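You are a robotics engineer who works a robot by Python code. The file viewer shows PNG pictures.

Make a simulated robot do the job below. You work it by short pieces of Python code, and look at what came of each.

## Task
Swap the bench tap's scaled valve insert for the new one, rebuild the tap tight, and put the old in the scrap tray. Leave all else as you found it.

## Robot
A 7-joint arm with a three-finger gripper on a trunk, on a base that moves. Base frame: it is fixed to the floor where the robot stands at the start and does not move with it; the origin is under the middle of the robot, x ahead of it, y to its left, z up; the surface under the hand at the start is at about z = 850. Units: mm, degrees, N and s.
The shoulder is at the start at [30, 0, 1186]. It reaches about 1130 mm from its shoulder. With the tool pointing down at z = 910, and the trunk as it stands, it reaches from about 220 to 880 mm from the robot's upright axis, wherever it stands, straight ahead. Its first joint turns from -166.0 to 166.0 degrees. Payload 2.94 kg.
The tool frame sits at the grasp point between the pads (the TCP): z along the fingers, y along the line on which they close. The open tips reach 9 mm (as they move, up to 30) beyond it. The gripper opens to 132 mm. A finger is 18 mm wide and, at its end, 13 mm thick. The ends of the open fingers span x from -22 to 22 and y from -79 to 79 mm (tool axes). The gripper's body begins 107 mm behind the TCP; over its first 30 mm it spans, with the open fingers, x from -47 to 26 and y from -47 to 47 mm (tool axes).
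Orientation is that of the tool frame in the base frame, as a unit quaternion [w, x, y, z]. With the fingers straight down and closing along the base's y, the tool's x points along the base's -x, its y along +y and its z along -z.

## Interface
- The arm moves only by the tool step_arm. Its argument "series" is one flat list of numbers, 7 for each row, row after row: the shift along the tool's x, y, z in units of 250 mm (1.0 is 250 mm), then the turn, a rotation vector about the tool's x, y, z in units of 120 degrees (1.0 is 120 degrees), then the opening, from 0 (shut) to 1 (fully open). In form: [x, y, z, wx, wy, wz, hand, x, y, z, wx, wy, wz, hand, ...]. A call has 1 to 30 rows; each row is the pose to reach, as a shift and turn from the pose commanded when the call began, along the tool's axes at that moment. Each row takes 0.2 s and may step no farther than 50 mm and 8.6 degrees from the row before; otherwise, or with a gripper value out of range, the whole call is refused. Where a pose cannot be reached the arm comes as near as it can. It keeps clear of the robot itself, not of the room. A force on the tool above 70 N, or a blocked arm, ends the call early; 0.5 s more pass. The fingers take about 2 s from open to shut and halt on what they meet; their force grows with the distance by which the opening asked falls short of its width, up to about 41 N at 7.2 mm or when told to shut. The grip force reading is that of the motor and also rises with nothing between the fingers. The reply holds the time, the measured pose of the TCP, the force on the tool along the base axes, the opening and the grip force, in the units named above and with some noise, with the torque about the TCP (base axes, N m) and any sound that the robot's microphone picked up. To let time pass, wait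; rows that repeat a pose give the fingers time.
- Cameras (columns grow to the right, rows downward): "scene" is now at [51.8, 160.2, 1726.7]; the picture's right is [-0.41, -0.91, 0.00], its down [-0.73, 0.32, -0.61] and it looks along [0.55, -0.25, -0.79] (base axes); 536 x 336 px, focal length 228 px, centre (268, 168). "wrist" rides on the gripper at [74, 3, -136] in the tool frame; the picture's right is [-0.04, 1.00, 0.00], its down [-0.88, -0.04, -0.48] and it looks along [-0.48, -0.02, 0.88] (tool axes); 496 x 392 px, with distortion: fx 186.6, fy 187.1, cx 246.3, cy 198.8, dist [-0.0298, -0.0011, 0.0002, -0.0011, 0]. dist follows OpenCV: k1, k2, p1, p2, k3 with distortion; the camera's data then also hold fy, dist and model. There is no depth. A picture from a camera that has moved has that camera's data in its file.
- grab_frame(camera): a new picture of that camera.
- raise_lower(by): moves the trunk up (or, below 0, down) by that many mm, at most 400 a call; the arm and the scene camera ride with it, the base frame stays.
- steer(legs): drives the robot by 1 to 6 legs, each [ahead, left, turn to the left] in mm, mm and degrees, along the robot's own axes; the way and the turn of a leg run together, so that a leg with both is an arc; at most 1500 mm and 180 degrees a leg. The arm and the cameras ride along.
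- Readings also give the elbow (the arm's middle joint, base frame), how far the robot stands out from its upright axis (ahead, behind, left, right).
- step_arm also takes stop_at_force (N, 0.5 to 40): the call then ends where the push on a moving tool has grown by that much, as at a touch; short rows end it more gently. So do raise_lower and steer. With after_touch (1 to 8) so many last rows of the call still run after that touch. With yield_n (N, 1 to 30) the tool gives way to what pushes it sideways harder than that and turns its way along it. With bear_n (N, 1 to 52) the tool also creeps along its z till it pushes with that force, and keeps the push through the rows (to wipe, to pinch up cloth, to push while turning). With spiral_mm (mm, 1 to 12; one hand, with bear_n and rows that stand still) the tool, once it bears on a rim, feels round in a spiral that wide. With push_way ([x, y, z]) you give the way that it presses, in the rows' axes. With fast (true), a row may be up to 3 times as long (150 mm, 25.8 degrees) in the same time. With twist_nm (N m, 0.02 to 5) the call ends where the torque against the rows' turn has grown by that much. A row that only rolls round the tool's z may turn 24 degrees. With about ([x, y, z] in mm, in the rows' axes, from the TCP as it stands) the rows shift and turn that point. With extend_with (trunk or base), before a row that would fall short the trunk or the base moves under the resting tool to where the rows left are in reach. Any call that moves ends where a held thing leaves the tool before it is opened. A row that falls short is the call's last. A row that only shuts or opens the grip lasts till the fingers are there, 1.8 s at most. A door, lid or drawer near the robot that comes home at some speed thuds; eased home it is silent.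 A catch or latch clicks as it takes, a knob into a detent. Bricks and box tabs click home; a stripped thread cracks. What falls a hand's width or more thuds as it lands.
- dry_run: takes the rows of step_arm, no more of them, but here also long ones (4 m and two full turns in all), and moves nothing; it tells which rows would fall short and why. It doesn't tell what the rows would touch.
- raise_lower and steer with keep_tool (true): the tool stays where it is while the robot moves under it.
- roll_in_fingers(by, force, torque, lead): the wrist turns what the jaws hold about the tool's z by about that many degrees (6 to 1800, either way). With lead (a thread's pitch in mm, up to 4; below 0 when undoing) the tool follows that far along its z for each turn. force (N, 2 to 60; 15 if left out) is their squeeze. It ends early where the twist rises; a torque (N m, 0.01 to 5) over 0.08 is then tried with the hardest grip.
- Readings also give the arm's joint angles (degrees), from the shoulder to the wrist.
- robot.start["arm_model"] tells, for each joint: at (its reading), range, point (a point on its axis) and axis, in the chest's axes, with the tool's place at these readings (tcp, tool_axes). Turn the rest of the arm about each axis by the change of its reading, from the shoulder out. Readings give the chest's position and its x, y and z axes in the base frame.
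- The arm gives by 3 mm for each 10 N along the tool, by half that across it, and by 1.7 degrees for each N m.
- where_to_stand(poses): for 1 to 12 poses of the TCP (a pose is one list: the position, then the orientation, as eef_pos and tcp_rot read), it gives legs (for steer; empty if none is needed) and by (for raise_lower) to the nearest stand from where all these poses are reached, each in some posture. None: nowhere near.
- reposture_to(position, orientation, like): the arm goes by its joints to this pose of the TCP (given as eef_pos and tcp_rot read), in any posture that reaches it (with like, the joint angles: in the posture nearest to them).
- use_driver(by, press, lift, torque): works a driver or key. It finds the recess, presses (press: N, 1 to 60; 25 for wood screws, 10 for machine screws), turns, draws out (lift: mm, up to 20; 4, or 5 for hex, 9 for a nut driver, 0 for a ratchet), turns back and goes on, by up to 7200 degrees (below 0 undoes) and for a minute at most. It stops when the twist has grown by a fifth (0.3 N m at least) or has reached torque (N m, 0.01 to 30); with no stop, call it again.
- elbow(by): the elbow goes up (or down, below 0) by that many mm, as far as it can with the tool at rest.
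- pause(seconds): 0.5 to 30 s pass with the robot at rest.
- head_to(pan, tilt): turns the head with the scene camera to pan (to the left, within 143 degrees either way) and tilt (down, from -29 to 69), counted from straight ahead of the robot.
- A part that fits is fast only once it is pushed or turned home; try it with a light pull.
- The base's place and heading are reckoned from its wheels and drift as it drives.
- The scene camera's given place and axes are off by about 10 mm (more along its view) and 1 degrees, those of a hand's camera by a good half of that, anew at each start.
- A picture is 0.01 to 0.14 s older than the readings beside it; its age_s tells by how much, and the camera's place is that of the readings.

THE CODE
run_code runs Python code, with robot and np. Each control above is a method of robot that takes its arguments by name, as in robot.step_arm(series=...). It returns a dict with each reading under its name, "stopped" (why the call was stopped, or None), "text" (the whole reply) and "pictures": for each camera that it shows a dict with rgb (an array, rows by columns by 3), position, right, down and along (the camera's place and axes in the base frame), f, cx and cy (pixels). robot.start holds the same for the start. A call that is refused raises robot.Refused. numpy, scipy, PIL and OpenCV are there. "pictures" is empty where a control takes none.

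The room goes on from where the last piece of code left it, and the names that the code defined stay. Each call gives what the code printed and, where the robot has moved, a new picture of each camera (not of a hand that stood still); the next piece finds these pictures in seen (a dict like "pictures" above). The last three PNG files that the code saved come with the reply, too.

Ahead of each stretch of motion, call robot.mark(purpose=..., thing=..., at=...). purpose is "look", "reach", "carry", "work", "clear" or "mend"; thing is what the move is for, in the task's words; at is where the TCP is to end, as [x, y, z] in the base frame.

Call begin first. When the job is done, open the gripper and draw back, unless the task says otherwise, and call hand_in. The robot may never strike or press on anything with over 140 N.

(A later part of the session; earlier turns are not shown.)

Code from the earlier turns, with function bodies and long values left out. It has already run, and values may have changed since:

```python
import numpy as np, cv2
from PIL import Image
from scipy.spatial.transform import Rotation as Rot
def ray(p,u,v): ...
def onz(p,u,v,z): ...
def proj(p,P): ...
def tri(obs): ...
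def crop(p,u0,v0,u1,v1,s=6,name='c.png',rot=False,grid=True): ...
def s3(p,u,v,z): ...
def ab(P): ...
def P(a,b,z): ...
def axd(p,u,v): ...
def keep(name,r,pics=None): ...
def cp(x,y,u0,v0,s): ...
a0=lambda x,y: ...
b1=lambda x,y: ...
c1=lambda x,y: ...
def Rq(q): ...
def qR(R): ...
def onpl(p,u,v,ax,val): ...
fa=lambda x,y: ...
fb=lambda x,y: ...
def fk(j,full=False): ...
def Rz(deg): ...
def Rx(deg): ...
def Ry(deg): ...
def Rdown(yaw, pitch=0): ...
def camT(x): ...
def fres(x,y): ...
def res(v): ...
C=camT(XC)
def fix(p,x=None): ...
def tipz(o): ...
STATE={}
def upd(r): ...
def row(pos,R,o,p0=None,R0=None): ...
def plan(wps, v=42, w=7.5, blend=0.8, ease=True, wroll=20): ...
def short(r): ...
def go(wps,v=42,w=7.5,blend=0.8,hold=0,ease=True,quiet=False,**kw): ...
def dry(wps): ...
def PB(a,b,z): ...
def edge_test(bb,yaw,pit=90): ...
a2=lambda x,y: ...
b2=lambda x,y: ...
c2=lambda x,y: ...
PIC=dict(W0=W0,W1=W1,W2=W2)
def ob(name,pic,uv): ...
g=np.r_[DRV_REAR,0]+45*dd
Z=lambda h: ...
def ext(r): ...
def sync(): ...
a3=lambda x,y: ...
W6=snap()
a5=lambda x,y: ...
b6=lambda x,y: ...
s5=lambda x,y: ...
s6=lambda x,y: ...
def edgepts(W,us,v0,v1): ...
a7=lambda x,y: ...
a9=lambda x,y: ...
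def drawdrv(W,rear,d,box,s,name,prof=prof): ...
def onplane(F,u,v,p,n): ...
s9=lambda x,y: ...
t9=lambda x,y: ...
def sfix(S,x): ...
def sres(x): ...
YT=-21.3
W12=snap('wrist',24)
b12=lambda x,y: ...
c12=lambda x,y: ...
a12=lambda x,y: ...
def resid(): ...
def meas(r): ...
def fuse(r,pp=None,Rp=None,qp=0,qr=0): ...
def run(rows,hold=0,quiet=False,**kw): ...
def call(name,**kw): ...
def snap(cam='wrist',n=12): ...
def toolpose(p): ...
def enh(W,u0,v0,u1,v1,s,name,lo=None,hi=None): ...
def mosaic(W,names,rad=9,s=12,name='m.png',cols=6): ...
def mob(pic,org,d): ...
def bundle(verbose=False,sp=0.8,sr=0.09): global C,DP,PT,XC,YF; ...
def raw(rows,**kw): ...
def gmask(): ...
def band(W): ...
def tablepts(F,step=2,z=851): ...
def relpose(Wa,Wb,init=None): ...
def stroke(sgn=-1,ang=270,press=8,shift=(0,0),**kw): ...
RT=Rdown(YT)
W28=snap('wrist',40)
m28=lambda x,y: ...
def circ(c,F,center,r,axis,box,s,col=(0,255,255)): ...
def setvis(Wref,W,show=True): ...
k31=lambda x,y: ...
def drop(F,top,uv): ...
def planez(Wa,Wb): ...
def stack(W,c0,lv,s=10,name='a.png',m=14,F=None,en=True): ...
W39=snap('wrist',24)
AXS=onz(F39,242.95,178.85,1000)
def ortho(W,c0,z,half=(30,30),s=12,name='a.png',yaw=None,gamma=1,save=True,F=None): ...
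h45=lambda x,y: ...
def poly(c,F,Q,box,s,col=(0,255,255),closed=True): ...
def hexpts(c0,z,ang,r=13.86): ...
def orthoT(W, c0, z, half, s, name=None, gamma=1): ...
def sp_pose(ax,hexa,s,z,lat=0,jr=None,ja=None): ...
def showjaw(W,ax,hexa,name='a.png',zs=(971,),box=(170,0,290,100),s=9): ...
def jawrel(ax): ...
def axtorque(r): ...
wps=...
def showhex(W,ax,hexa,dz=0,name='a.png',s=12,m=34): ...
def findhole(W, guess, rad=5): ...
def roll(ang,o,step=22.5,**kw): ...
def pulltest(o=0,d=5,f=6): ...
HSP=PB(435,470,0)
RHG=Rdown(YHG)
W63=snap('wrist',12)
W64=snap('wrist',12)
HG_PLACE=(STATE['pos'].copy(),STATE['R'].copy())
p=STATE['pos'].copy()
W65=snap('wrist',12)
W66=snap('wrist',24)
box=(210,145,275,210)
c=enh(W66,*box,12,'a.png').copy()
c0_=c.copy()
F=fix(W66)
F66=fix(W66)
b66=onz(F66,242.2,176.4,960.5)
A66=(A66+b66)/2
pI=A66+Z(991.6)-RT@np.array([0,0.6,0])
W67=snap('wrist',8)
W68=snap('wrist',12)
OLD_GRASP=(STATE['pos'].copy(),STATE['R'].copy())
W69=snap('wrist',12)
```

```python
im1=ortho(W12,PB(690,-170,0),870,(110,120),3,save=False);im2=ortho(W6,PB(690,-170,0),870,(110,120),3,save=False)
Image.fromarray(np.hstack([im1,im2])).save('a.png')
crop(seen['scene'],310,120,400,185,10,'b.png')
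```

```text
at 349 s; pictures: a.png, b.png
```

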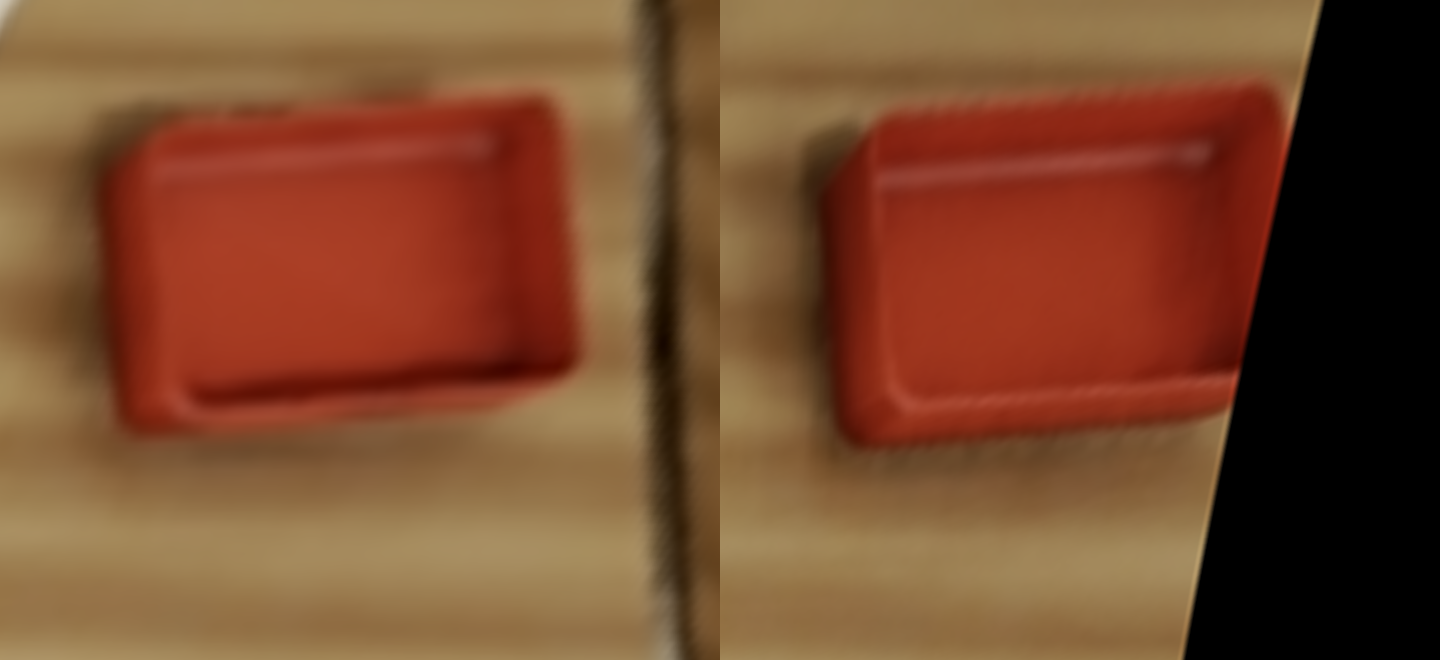

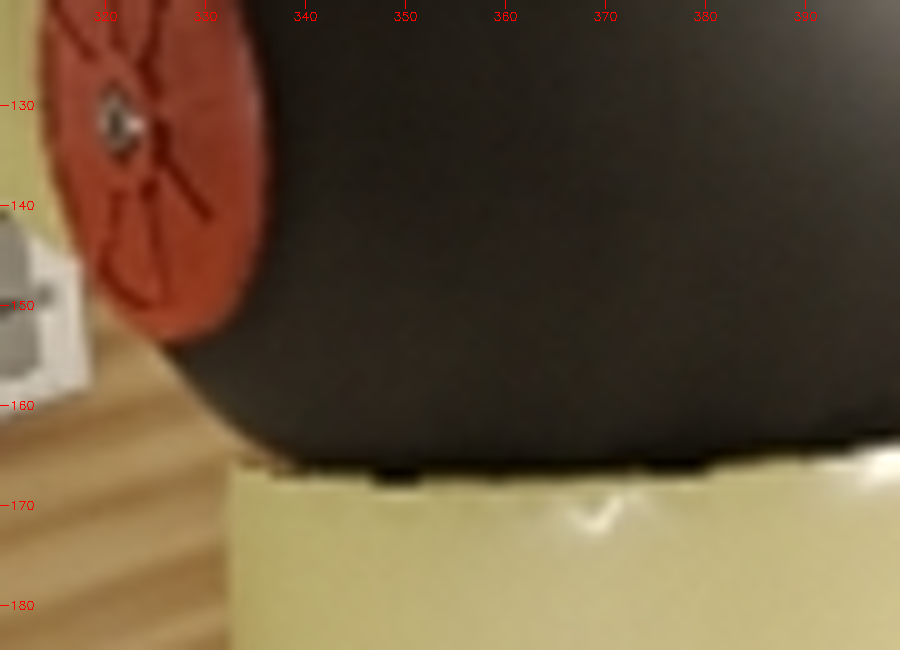

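```python
TR=PB(706,-160,0);RTR=Rdown(-40)
robot.mark(purpose='carry',thing='old valve insert',at=list(TR+Z(901)))
r=go([(PB(560,260,1030),Rdown(-24)),(PB(665,-60,990),Rdown(-37)),(TR+Z(945),RTR),(TR+Z(912),RTR,0,16)])
r=go([(TR+Z(890),RTR)],v=2.5,ease=False,blend=0,stop_at_force=2.5)
W70=snap('wrist',8);crop(W70,140,100,350,270,5,'a.png');
```

```text
time_s: 354.0 | eef_pos: [587.6, -421.5, 910.1] | force: [-0.6, -0.6, -0.6] | torque: [0.01, 0.02, -0.03] | opening: 16.3 | finger_force: 40.8 | joint angles: [43.4, 56.5, 15.0, 47.3, 0.3, 61.3, -25.8] | joints allow a turn about the tool's z of: [190.0, -140.0]
   at [ 587.72 -421.31  910.01] meas-at [ 0.   0.1 -0.1] rot err [-0.3   0.34 -0.25]
time_s: 355.8 | eef_pos: [589.3, -424.1, 900.2] | force: [0.4, 0.7, 0.5] | torque: [0.01, -0.01, 0.01] | opening: 15.9 | finger_force: 41.0 | joint angles: [43.4, 57.2, 15.1, 47.0, 0.5, 60.5, -25.4] | joints allow a turn about the tool's z of: [190.0, -140.0] | stopped in row 6: the force on the tool changed by as much as was asked; the commanded pose now lies on the row's line, as far along as the tool got
   at [ 588.2  -422.86  900.46] meas-at [ 0.6 -0.6  0. ] rot err [-0.17 -0.02  0.14]
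at 356 s; pictures: scene, wrist, a.png
```

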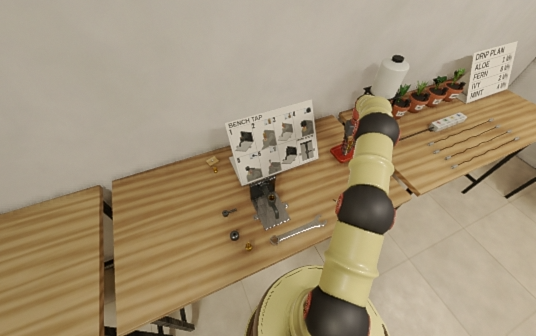

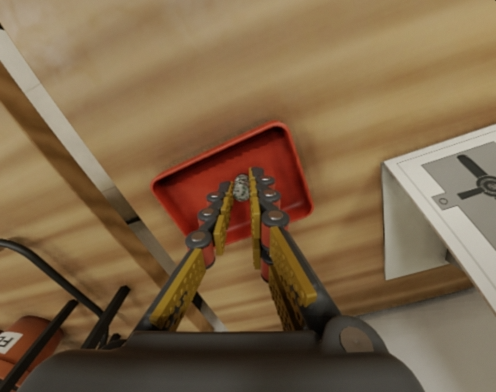

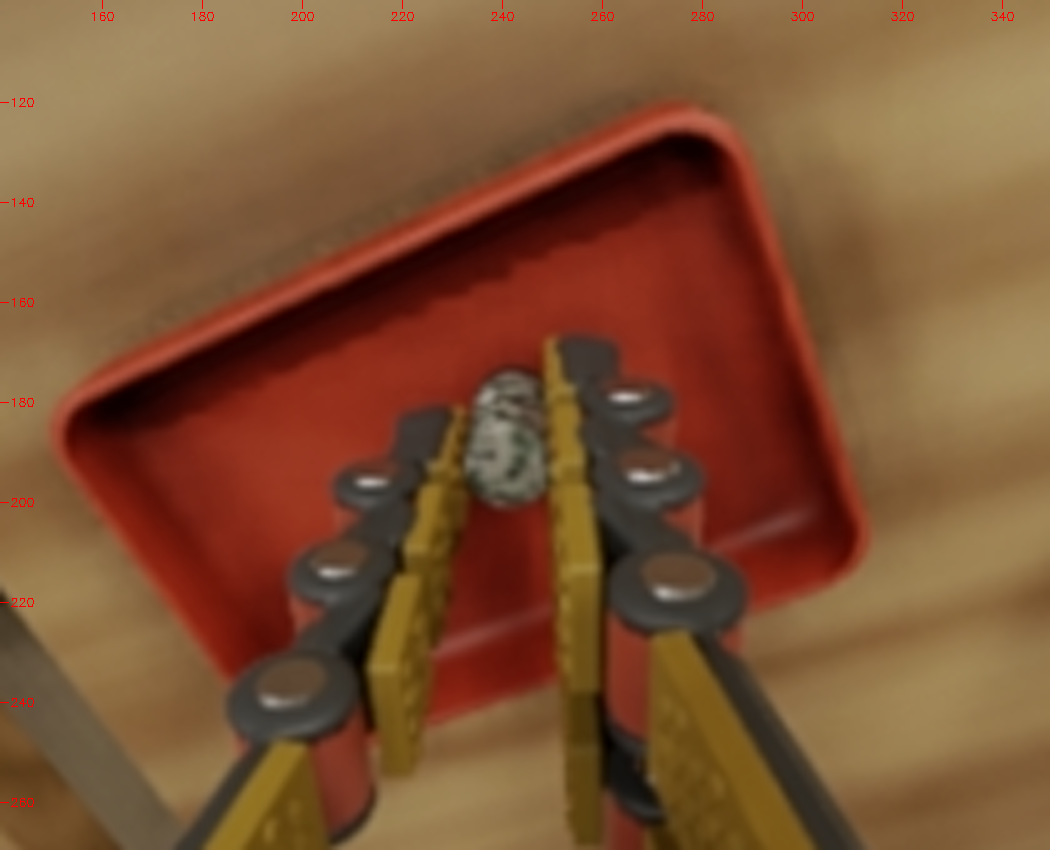

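```python
p=STATE['pos'].copy()
robot.mark(purpose='clear',thing='old valve insert',at=list(p+Z(40)))
r=run([(p+Z(0.3),STATE['R'],28)],quiet=True)
NI=onz(fix(W28),243.5,111.7,878.5);NI[2]=0;print(NI)
robot.mark(purpose='reach',thing='new valve insert',at=list(NI+Z(899)))
r=go([(p+Z(35),RTR,30,16),(PB(640,-80,1010),Rdown(-36)),(PB(600,250,1040),Rdown(-28)),(PB(660,490,1010),Rdown(-22)),(PB(810,500,955),RT),(NI+Z(930),RT,30,20)],hold=1)
W71=snap('wrist',24);PIC['W71']=W71;box=(210,145,275,215);c=enh(W71,*box,12,'a.png').copy();c0_=c.copy();F=fix(W71)
circ(c,F,NI+Z(850.3),8,[0,0,1],box,12,(255,0,0));circ(c,F,NI+Z(878.5),8.7,[0,0,1],box,12);Image.fromarray(np.hstack([c0_,c])).save('a.png')
```

```text
[976.38 121.82   0.  ]
time_s: 363.1 | eef_pos: [975.7, 123.0, 931.7] | force: [-0.6, 0.2, 0.0] | torque: [0.0, 0.04, 0.01] | opening: 29.9 | finger_force: 0.1 | joint angles: [-7.9, 43.8, 21.5, 59.7, 0.0, 54.5, 7.1] | joints allow a turn about the tool's z of: [160.0, -180.0]
   at [976.08 122.57 931.13] meas-at [-0.  0.  0.] rot err [ 0.05 -0.11 -0.06]
at 363 s; pictures: scene, wrist, a.png
```

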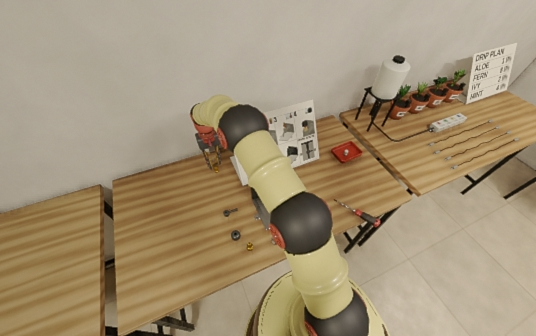

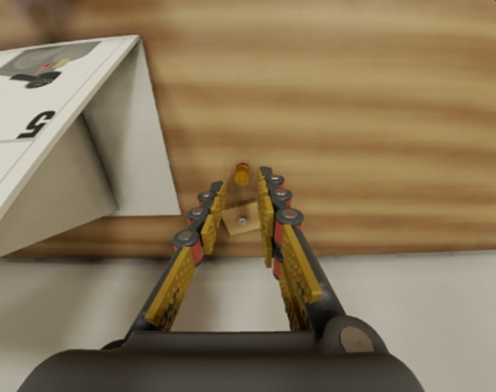

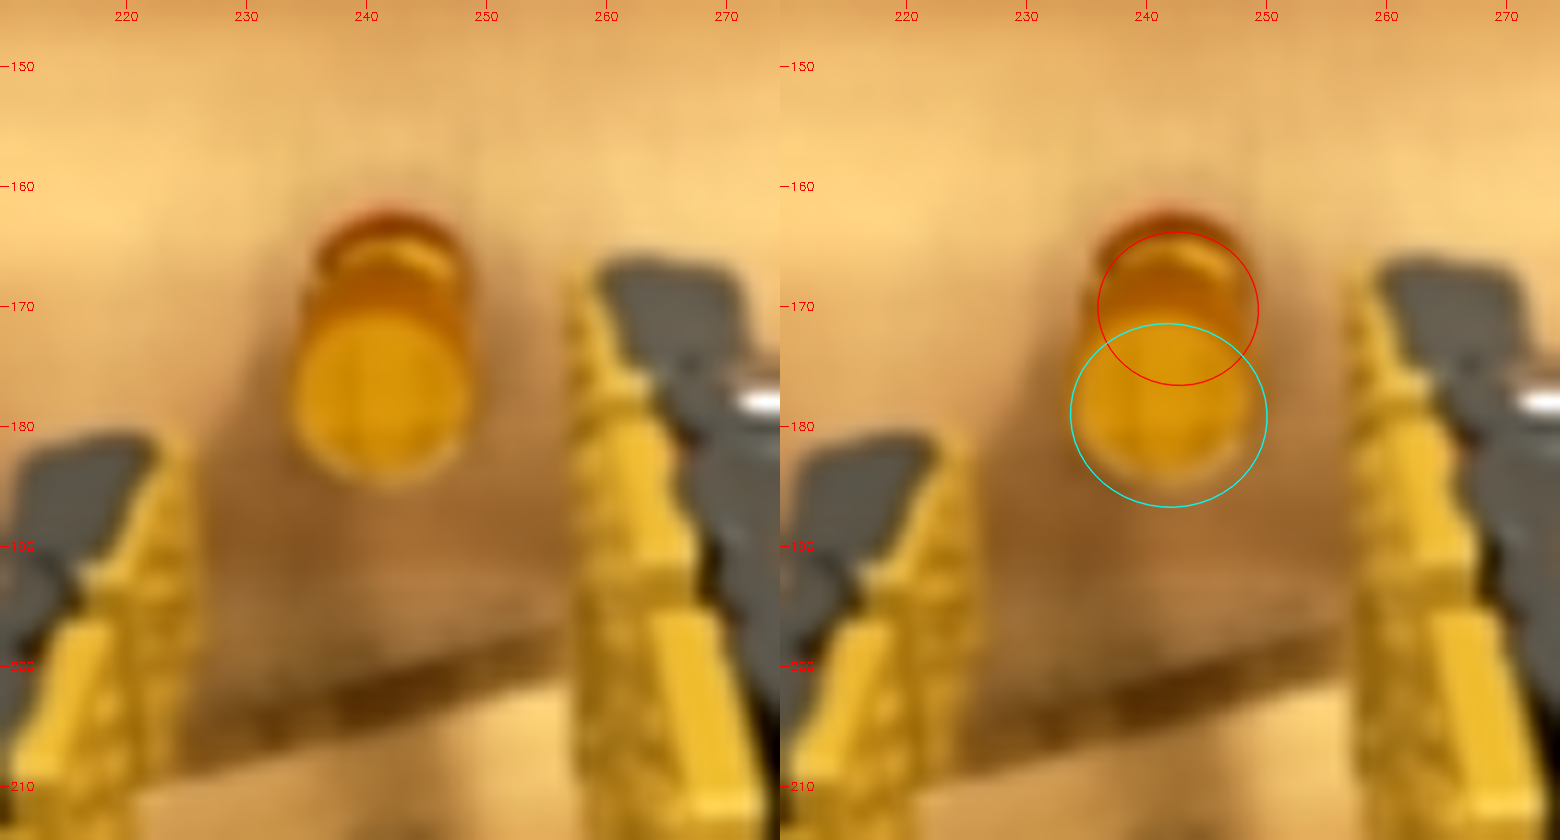

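```python
F71=fix(W71);N1=onz(F71,241.4,177.9,878.5);N2=onz(F71,242.2,162.0,851.5);print(N1,N2+8*(Rz(YT)@[1.,0,0]));N1[2]=0
pN=N1+Z(898)-RT@np.array([0,0.6,0])
r=go([(pN+Z(12),RT,28),(pN,RT,27,7)],v=12)
W72=snap('wrist',8);setvis(W71,W72);print(STATE['pos']-pN)
r=run([(pN,RT,22),(pN,RT,0)],hold=2)
W73=snap('wrist',24);setvis(W71,W73);NEW_GRASP=(STATE['pos'].copy(),STATE['R'].copy())
Image.fromarray(np.hstack([enh(W73,220,160,265,210,16,'a.png'),enh(W69,220,160,265,210,16,'a.png')])).save('a.png')
```

```text
[974.73 121.96 878.5 ] [973.93 122.69 851.5 ]
time_s: 364.8 | eef_pos: [976.3, 120.0, 896.7] | force: [0.2, 0.3, -0.3] | torque: [0.01, 0.0, 0.0] | opening: 27.8 | finger_force: 0.0 | joint angles: [-7.8, 46.4, 22.2, 58.8, -0.1, 52.4, 7.0] | joints allow a turn about the tool's z of: [160.0, -180.0]
   at [975.6  120.96 897.18] meas-at [ 0.8 -0.3 -0.6] rot err [ 0.13  0.09 -0.06]
   vis [974.85 120.35 898.28] n 12474 res 0.0047
[ 0.33 -1.05  0.28]
time_s: 366.2 | eef_pos: [974.8, 121.3, 896.2] | force: [0.1, -0.2, 0.8] | mean force: [0.11, 0.24, 0.3] | torque: [-0.04, 0.02, -0.01] | opening: 16.6 | finger_force: 40.7 | joint angles: [-7.7, 46.0, 22.5, 59.2, 0.4, 52.0, 6.6] | joints allow a turn about the tool's z of: [160.0, -180.0]
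   at [974.51 121.42 897.64] meas-at [-0.   0.1 -1.8] rot err [-0.05  0.01 -0.04]
   vis [974.33 120.99 897.79] n 12686 res 0.0049
at 366 s; pictures: scene, wrist, a.png
```

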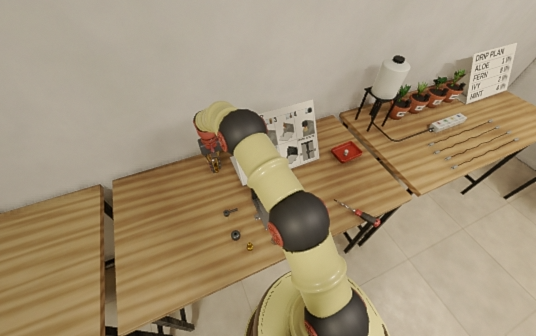

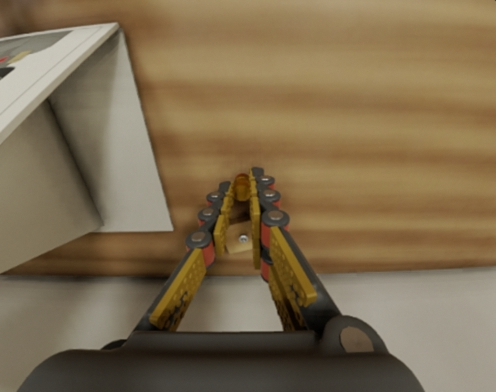

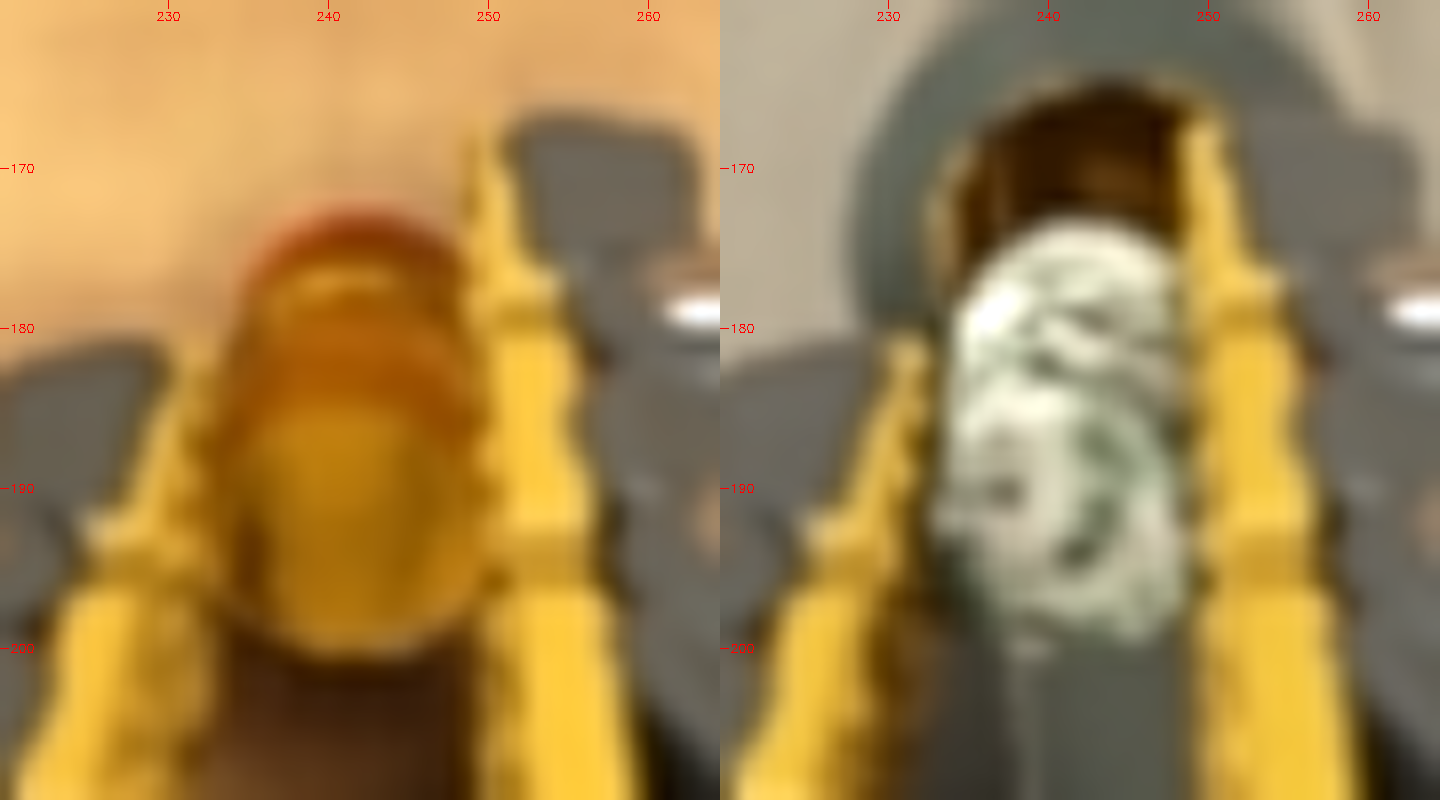

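```python
import inspect
print(STATE)
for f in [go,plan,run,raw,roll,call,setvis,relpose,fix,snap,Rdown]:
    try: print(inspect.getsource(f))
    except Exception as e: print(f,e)
```

```text
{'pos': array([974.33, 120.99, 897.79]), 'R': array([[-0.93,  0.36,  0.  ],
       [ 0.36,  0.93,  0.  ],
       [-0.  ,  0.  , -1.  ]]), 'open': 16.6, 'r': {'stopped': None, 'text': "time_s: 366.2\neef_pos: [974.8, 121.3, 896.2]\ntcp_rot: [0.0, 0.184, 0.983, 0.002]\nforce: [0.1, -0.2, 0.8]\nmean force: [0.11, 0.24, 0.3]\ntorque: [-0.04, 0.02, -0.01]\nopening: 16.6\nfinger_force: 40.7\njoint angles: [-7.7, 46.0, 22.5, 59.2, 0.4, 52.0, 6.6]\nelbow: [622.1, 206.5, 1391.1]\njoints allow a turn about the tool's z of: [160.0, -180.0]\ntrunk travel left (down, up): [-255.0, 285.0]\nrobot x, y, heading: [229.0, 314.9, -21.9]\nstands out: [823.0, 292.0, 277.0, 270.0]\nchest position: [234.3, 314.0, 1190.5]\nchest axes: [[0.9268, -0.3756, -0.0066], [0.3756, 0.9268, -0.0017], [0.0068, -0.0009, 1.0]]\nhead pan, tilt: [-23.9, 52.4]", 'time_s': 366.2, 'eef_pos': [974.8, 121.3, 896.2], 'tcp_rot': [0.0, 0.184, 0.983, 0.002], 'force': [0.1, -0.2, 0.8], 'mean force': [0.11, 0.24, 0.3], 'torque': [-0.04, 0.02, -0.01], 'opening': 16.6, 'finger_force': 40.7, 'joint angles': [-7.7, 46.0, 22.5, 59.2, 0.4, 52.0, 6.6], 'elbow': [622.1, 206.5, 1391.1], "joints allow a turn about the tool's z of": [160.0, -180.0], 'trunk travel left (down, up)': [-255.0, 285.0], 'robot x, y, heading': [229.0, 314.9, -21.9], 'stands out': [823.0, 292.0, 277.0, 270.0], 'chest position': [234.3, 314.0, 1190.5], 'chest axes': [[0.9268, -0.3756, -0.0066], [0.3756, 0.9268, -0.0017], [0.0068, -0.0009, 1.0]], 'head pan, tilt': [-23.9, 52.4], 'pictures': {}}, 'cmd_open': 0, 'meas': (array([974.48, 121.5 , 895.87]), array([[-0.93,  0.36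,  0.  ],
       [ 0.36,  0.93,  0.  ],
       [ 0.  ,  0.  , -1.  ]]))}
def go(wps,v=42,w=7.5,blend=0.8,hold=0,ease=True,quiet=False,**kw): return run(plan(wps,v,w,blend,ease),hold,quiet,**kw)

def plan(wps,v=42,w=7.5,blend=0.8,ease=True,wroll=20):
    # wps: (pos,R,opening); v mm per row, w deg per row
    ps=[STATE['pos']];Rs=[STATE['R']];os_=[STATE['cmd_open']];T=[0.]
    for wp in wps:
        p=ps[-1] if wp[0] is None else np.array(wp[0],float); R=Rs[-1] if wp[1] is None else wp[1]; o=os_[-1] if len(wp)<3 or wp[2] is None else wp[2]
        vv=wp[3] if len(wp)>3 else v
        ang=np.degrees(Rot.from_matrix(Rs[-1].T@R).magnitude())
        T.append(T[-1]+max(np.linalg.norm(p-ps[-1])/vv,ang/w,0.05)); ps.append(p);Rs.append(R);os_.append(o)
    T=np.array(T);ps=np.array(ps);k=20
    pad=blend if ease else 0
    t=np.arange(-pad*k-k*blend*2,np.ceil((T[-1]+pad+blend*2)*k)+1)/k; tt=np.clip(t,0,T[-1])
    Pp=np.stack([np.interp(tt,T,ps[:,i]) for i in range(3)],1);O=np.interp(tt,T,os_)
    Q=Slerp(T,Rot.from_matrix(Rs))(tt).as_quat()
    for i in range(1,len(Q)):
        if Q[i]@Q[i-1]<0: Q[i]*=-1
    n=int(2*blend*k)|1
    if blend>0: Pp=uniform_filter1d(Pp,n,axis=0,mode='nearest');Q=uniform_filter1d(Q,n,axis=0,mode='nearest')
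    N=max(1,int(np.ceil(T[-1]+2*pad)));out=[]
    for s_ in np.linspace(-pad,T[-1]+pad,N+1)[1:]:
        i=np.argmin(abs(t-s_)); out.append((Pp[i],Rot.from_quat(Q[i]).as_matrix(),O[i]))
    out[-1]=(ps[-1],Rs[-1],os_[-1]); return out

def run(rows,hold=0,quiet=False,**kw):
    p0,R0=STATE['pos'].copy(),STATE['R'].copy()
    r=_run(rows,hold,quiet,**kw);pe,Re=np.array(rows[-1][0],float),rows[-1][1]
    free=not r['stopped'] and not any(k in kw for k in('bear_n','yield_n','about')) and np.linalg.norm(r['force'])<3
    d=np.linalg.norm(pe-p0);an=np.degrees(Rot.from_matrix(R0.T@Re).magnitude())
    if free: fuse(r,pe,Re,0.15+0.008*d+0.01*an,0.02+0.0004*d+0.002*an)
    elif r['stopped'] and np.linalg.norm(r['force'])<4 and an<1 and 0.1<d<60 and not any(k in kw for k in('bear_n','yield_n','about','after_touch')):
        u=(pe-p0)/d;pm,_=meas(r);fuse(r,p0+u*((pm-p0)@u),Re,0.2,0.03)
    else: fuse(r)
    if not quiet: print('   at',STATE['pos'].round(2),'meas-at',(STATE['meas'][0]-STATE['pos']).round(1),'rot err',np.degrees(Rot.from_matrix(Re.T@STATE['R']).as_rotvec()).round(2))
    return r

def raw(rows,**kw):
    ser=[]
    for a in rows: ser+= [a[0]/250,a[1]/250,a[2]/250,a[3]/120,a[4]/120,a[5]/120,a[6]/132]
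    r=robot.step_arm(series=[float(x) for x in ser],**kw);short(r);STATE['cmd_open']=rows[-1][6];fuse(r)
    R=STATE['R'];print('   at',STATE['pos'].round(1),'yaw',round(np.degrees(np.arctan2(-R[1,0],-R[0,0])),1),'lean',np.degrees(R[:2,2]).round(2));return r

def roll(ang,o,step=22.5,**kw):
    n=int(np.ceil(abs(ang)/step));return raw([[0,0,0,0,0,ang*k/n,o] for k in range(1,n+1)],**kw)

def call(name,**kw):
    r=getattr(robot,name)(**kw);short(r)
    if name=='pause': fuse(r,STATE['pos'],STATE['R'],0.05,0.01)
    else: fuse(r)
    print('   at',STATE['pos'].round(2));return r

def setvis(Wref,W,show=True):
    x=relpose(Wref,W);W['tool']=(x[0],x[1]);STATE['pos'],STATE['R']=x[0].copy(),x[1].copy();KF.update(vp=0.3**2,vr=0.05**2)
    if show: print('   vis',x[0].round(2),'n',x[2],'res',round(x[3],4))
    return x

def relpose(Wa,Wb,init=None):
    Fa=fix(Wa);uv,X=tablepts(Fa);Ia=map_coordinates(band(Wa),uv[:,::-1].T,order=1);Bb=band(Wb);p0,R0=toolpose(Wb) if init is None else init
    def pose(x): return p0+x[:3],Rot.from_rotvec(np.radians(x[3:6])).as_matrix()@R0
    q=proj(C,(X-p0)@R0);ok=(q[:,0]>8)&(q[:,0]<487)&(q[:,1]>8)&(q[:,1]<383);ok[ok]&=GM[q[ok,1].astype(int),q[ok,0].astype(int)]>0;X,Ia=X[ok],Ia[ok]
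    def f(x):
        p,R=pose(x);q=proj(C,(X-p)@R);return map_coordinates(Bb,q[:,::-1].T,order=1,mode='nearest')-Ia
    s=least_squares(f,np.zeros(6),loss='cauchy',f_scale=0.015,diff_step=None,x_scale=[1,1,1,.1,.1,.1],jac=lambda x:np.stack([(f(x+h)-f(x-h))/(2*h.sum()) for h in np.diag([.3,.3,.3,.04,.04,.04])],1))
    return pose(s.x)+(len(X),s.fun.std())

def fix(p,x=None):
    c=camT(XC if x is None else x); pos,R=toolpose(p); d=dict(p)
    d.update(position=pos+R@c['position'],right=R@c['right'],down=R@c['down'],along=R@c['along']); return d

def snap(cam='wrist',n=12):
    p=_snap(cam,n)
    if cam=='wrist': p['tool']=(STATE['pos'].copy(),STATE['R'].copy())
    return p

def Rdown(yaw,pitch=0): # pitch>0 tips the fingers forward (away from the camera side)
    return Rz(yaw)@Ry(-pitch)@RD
at 366 s; pictures: none, as the robot has not moved
```

```python
print(ab(STATE['pos']), OLD_GRASP, A66)
tgt=np.array([OLD_GRASP[0],OLD_GRASP[1],1020.])
robot.mark(purpose='carry',thing='new valve insert',at=[float(x) for x in OLD_GRASP])
p=STATE['pos'].copy()
wps=[(p+Z(25),RT,0,20),(PB(810,500,960),RT,0),(PB(660,490,1035),RT,0),(tgt+Z(18),RT,0),(tgt,RT,0,12)]
print([ab(w[0]).round(0) for w in wps])
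r=go(wps,hold=2)
W70=snap()
from PIL import Image
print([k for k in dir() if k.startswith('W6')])
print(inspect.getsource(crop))
```

```text
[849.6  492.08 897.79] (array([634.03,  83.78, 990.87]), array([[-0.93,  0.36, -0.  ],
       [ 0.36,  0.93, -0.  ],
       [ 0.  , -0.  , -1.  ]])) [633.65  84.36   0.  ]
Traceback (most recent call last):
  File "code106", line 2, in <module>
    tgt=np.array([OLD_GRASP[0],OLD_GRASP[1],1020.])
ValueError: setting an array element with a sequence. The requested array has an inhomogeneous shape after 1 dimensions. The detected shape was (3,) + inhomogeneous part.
at 366 s; pictures: none, as the robot has not moved
```

```python
OG=OLD_GRASP[0]
tgt=np.array([OG[0],OG[1],1020.])
robot.mark(purpose='carry',thing='new valve insert',at=[float(x) for x in OG])
p=STATE['pos'].copy()
wps=[(p+Z(25),RT,0,20),(PB(810,500,960),RT,0),(PB(660,490,1035),RT,0),(tgt+Z(18),RT,0),(tgt,RT,0,12)]
print([ab(w[0]).round(0) for w in wps])
r=go(wps,hold=2)
W70=snap()
from PIL import Image
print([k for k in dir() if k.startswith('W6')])
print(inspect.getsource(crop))
```

```text
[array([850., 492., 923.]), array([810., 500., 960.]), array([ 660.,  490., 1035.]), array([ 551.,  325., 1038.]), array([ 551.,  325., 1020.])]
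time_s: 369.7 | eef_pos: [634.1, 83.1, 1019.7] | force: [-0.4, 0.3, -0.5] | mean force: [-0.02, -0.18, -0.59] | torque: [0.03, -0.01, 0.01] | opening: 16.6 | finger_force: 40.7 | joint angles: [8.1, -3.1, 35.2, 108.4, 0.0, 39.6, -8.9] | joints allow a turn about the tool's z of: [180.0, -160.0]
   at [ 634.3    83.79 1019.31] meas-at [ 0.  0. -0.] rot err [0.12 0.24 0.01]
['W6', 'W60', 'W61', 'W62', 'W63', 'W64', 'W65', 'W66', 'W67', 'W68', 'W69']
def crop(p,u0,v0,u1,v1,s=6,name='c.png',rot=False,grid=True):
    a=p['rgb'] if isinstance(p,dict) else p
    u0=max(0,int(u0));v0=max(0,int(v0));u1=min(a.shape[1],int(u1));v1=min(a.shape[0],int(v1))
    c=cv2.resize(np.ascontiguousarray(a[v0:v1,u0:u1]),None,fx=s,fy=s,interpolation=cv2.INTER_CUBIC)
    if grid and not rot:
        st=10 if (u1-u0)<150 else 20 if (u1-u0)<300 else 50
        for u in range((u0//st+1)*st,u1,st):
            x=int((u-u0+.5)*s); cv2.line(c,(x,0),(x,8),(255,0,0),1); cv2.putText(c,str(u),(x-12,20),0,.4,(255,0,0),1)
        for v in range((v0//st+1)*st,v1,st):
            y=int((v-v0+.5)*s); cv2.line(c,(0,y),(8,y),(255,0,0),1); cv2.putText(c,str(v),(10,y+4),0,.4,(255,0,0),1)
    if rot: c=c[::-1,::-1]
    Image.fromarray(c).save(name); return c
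at 370 s; pictures: scene, wrist
```

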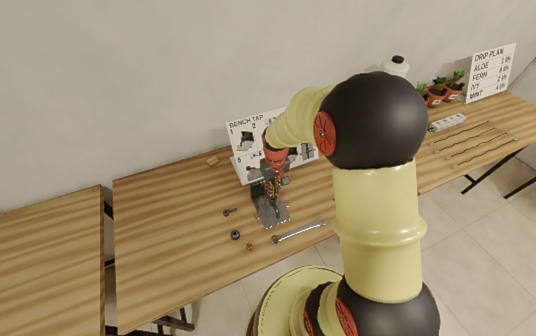

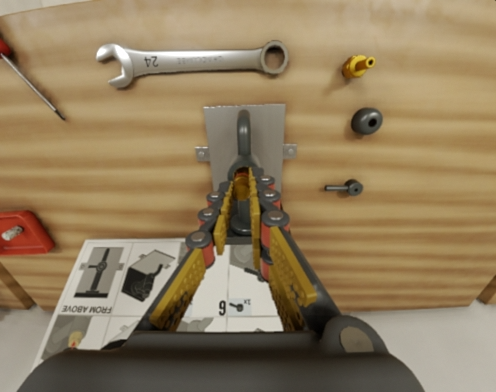

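```python
print(W66['tool'][0],W67['tool'][0],W68['tool'][0],W69['tool'][0])
x=setvis(W66,W70)
print(np.degrees(Rot.from_matrix(RT.T@x[1]).as_rotvec()))
a=crop(W70,205,130,285,230,8,'a.png');b=crop(W66,205,130,285,230,8,'b.png');c=crop(W67,205,130,285,230,8,'b.png')
Image.fromarray(np.hstack([a,b,c])).save('c.png')
import os; os.remove('a.png');os.remove('b.png')
```

```text
[ 633.24   84.82 1020.2 ] [632.8   83.56 991.94] [634.03  83.78 990.87] [ 633.81   83.27 1023.1 ]
   vis [ 633.32   83.58 1020.03] n 25884 res 0.0148
[ 0.16  0.19 -0.02]
at 370 s; pictures: c.png
```

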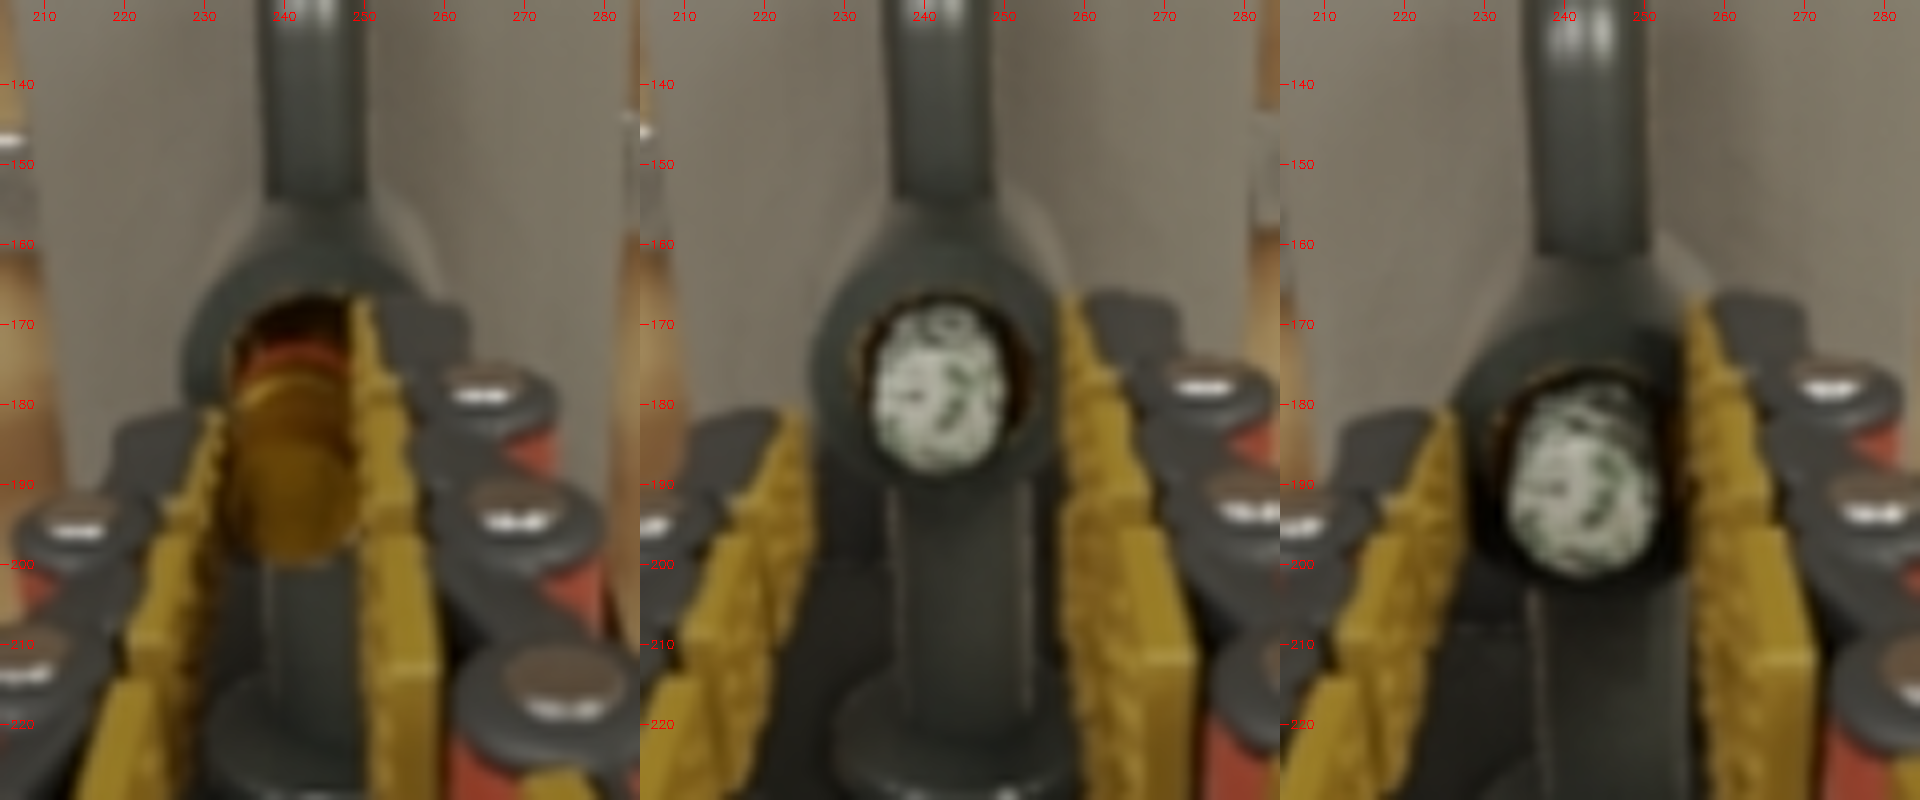

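```python
robot.mark(purpose='carry',thing='new valve insert',at=[633.6,83.8,990.5])
r=go([([633.6,83.8,1010],RT,0,5),([633.6,83.8,989.0],RT,0,3)],ease=False,blend=0,stop_at_force=3)
W71=snap()
a=crop(W71,205,130,285,230,8,'c.png');b=crop(W68,205,130,285,230,8,'c.png')
Image.fromarray(np.hstack([a,b])).save('c.png')
```

```text
time_s: 372.5 | eef_pos: [635.6, 85.6, 992.2] | force: [0.5, 0.0, 2.4] | torque: [-0.02, -0.02, -0.01] | opening: 16.6 | finger_force: 40.7 | joint angles: [8.2, -1.1, 37.1, 108.1, 0.8, 35.9, -9.6] | joints allow a turn about the tool's z of: [180.0, -160.0] | stopped in row 10: the force on the tool changed by as much as was asked; the commanded pose now lies on the row's line, as far along as the tool got
   at [633.93  84.08 991.58] meas-at [1.5 1.3 0. ] rot err [-0.12  0.01 -0.  ]
at 373 s; pictures: scene, wrist, c.png
```

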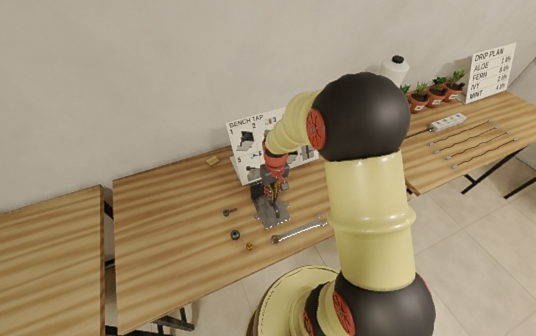

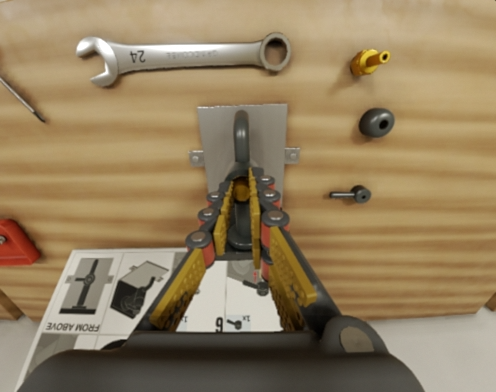

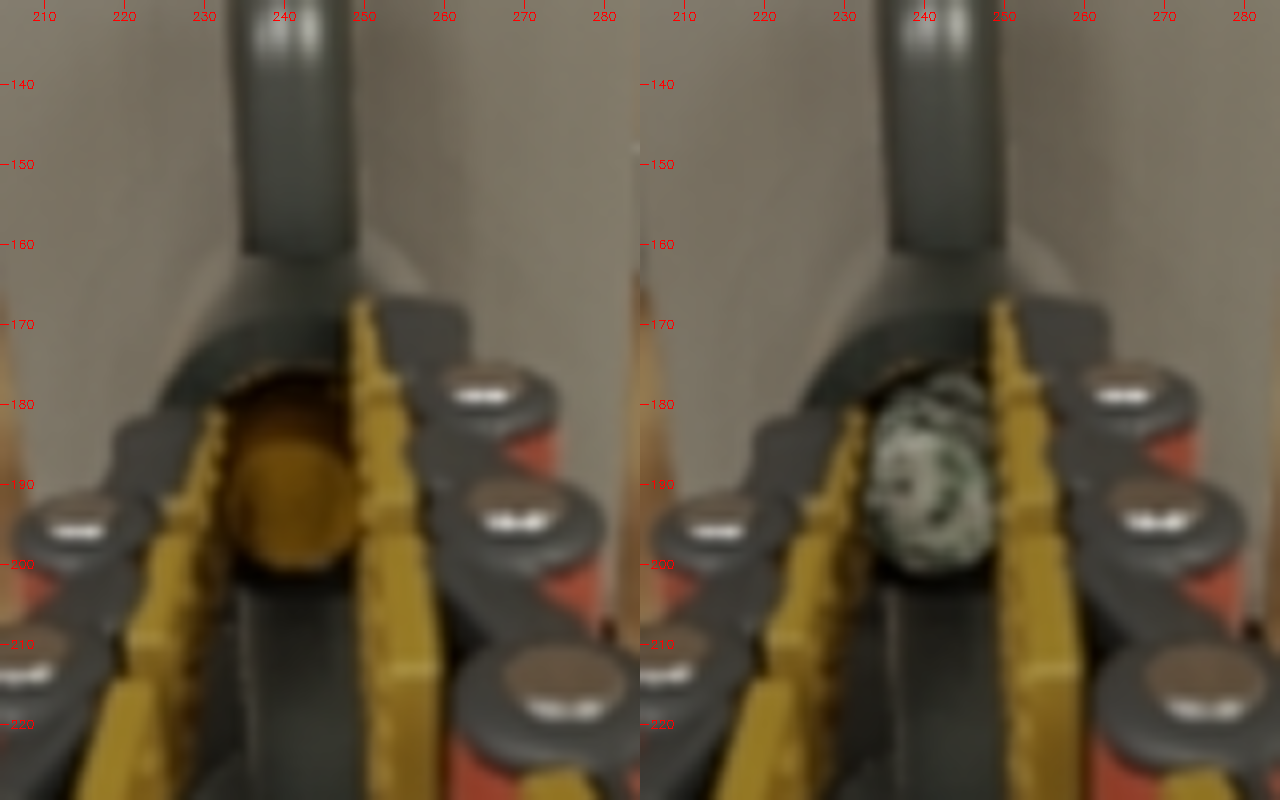

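```python
x=setvis(W68,W71)
print(W68['tool'][0])
print(HG_PLACE, W65['tool'][0], W64['tool'][0],W63['tool'][0])
```

```text
vis [633.55  84.44 991.21] n 26547 res 0.0135
[634.03  83.78 990.87]
(array([583.94, 262.82, 888.23]), array([[-0.34, -0.94, -0.  ],
       [-0.94,  0.34, -0.  ],
       [ 0.  , -0.  , -1.  ]])) [583.91 263.03 888.05] [583.94 262.82 888.23] [ 634.6    84.92 1039.03]
at 373 s; pictures: none, as the robot has not moved
```

```python
robot.mark(purpose='work',thing='new valve insert',at=[633.5,84.3,989.5])
p=STATE['pos'].copy()
r=go([(p-Z(3.5),RT,0,1.2)],ease=False,blend=0,stop_at_force=8)
W72=snap();x=relpose(W68,W72);print(x[0])
a=crop(W72,205,130,285,230,8,'c.png');b=crop(W68,205,130,285,230,8,'c.png')
Image.fromarray(np.hstack([a,b])).save('c.png')
```

```text
time_s: 373.3 | eef_pos: [635.8, 85.9, 992.1] | force: [0.3, -0.3, 9.2] | torque: [0.02, 0.03, 0.01] | opening: 16.6 | finger_force: 40.8 | joint angles: [7.9, -0.9, 37.1, 108.0, -0.1, 35.9, -8.5] | joints allow a turn about the tool's z of: [180.0, -160.0]
   at [635.99  85.59 991.36] meas-at [0. 0. 0.] rot err [0.18 0.2  0.01]
[633.61  84.65 991.17]
at 373 s; pictures: scene, wrist, c.png
```

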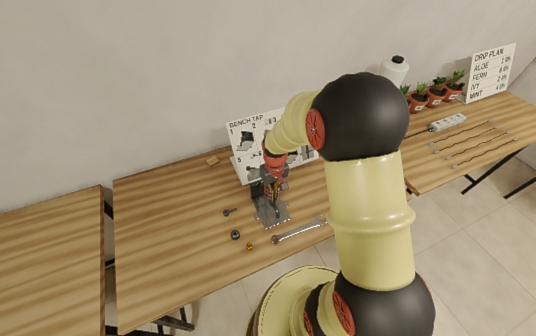

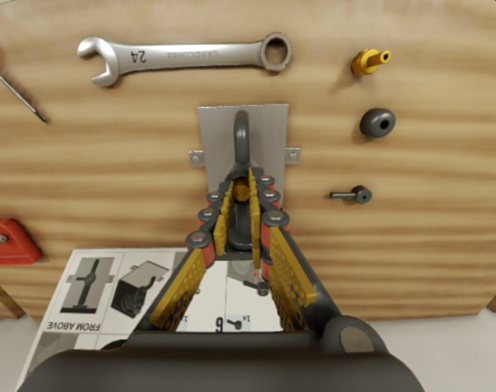

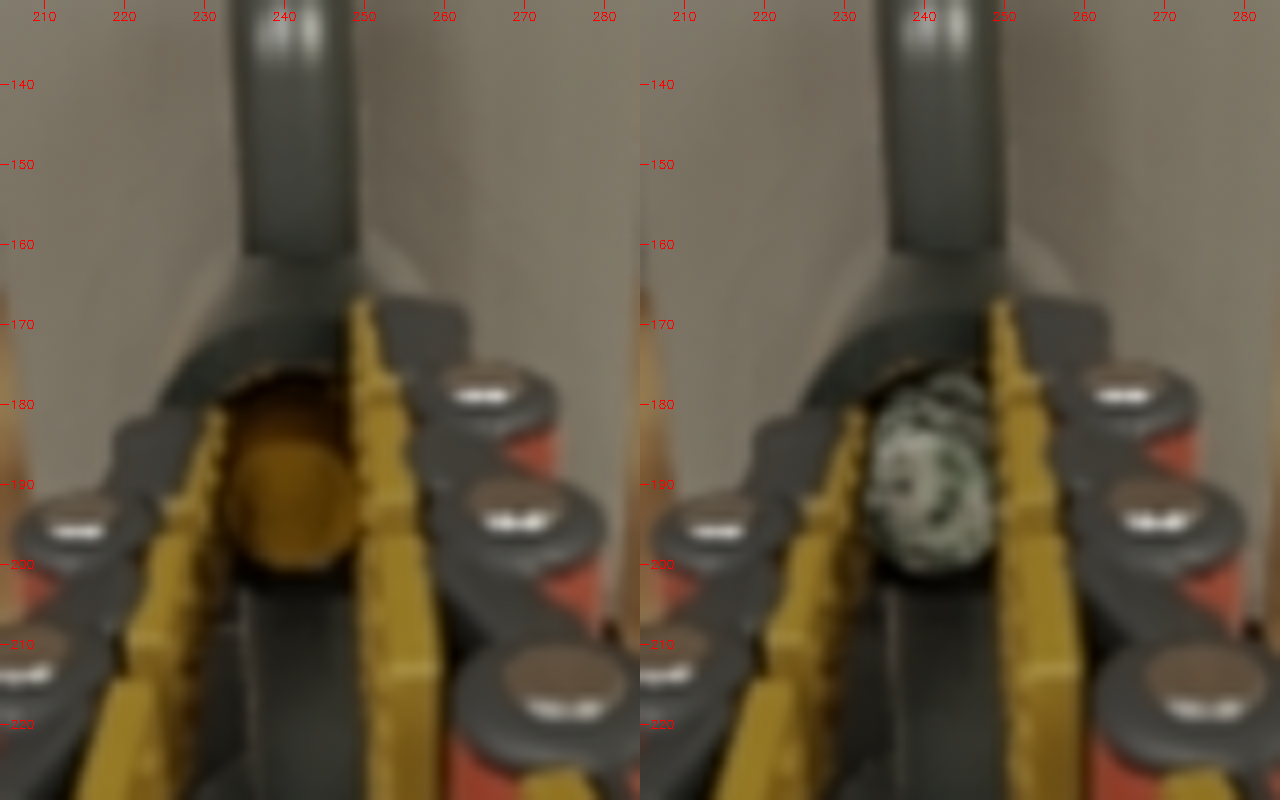

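```python
robot.mark(purpose='clear',thing='new valve insert',at=[633.6,84.4,1020])
r=raw([[0,0,-2.6,0,0,0,0],[0,0,-2.8,0,0,0,34]])
x=setvis(W68,snap())
HP,HR=HG_PLACE
hov=HP+HR[:,0]*(-2.0)+Z(36)
robot.mark(purpose='reach',thing='headgear',at=[float(v) for v in HP])
p=STATE['pos'].copy()
print(ab(p),ab(HP))
wps=[(p+Z(28),RT,34,16),(p*0.45+hov*0.55+Z(50),Rdown(35),34),(hov+Z(20),HR,34),(hov,HR,34,14)]
r=go(wps,hold=2)
W73=snap()
```

```text
time_s: 374.4 | eef_pos: [633.5, 82.4, 990.1] | force: [-0.4, -1.2, 4.5] | torque: [0.05, -0.02, 0.0] | opening: 33.6 | finger_force: 0.1 | joint angles: [8.1, -1.0, 37.0, 108.0, 0.0, 36.0, -8.8] | joints allow a turn about the tool's z of: [180.0, -160.0]
   at [633.8  82.8 990.9] yaw -21.3 lean [-0.25 -0.05]
   vis [632.71  83.48 991.27] n 26628 res 0.0117
[549.79 324.06 991.27] [434.82 470.09 888.23]
time_s: 378.3 | eef_pos: [586.3, 266.2, 923.0] | force: [0.0, 1.1, -0.6] | mean force: [-0.24, 0.29, 0.2] | torque: [-0.01, -0.01, -0.02] | opening: 33.6 | finger_force: 0.0 | joint angles: [-15.6, -7.1, 45.4, 120.5, -0.4, 21.0, -76.3] | joints allow a turn about the tool's z of: [240.0, -90.0]
   at [586.32 266.67 923.03] meas-at [ 0.1  0.2 -0.1] rot err [ 0.08  0.05 -0.04]
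at 378 s; pictures: scene, wrist
```

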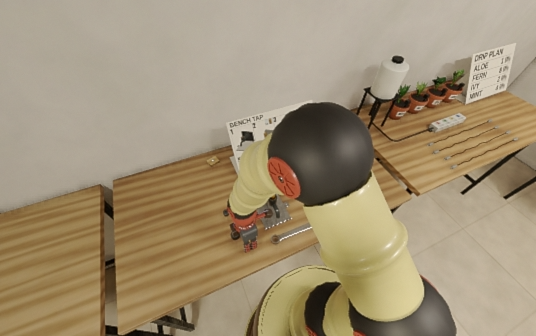

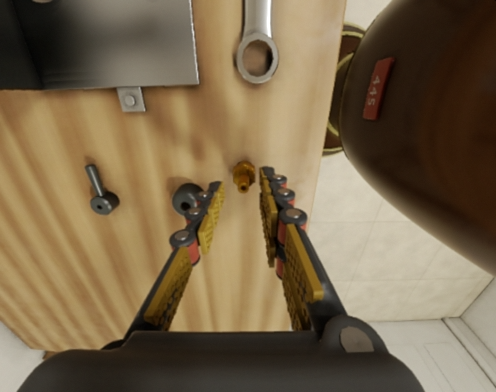

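```python
x=setvis(W65,W73)
F=fix(W73);u,v=findhole(W73,(244,187),3);print(u,v)
zt=850.3+38+8
P73=onz(F,(u,v),zt);print(P73,(P73-STATE['pos'])@STATE['R'])
F5=fix(W65);g=proj(F5,P73);print(g);u5,v5=findhole(W65,g,4);P65=onz(F5,(u5,v5),zt);print(u5,v5,P65,(P65-W65['tool'][0])@W65['tool'][1])
# triangulate
def ray(F,uv):
    a=onz(F,uv,900);d=a-F['position'];return F['position'],d/np.linalg.norm(d)
def tri(rs):
    A=np.zeros((3,3));b=np.zeros(3)
    for o,d in rs: M=np.eye(3)-np.outer(d,d);A+=M;b+=M@o
    return np.linalg.solve(A,b)
print(tri([ray(F,(u,v)),ray(F5,(u5,v5))]))
showhex(W73,P73,70,dz=zt-1000,name='a.png',s=14,m=30)
showhex(W65,P65,70,dz=zt-1000,name='b.png',s=14,m=34)
```

```text
vis [586.89 265.87 923.07] n 17913 res 0.0414
243.07220572066228 187.67989891199107
Traceback (most recent call last):
  File "code113", line 4, in <module>
    P73=onz(F,(u,v),zt);print(P73,(P73-STATE['pos'])@STATE['R'])
TypeError: onz() missing 1 required positional argument: 'z'
at 378 s; pictures: none, as the robot has not moved
```

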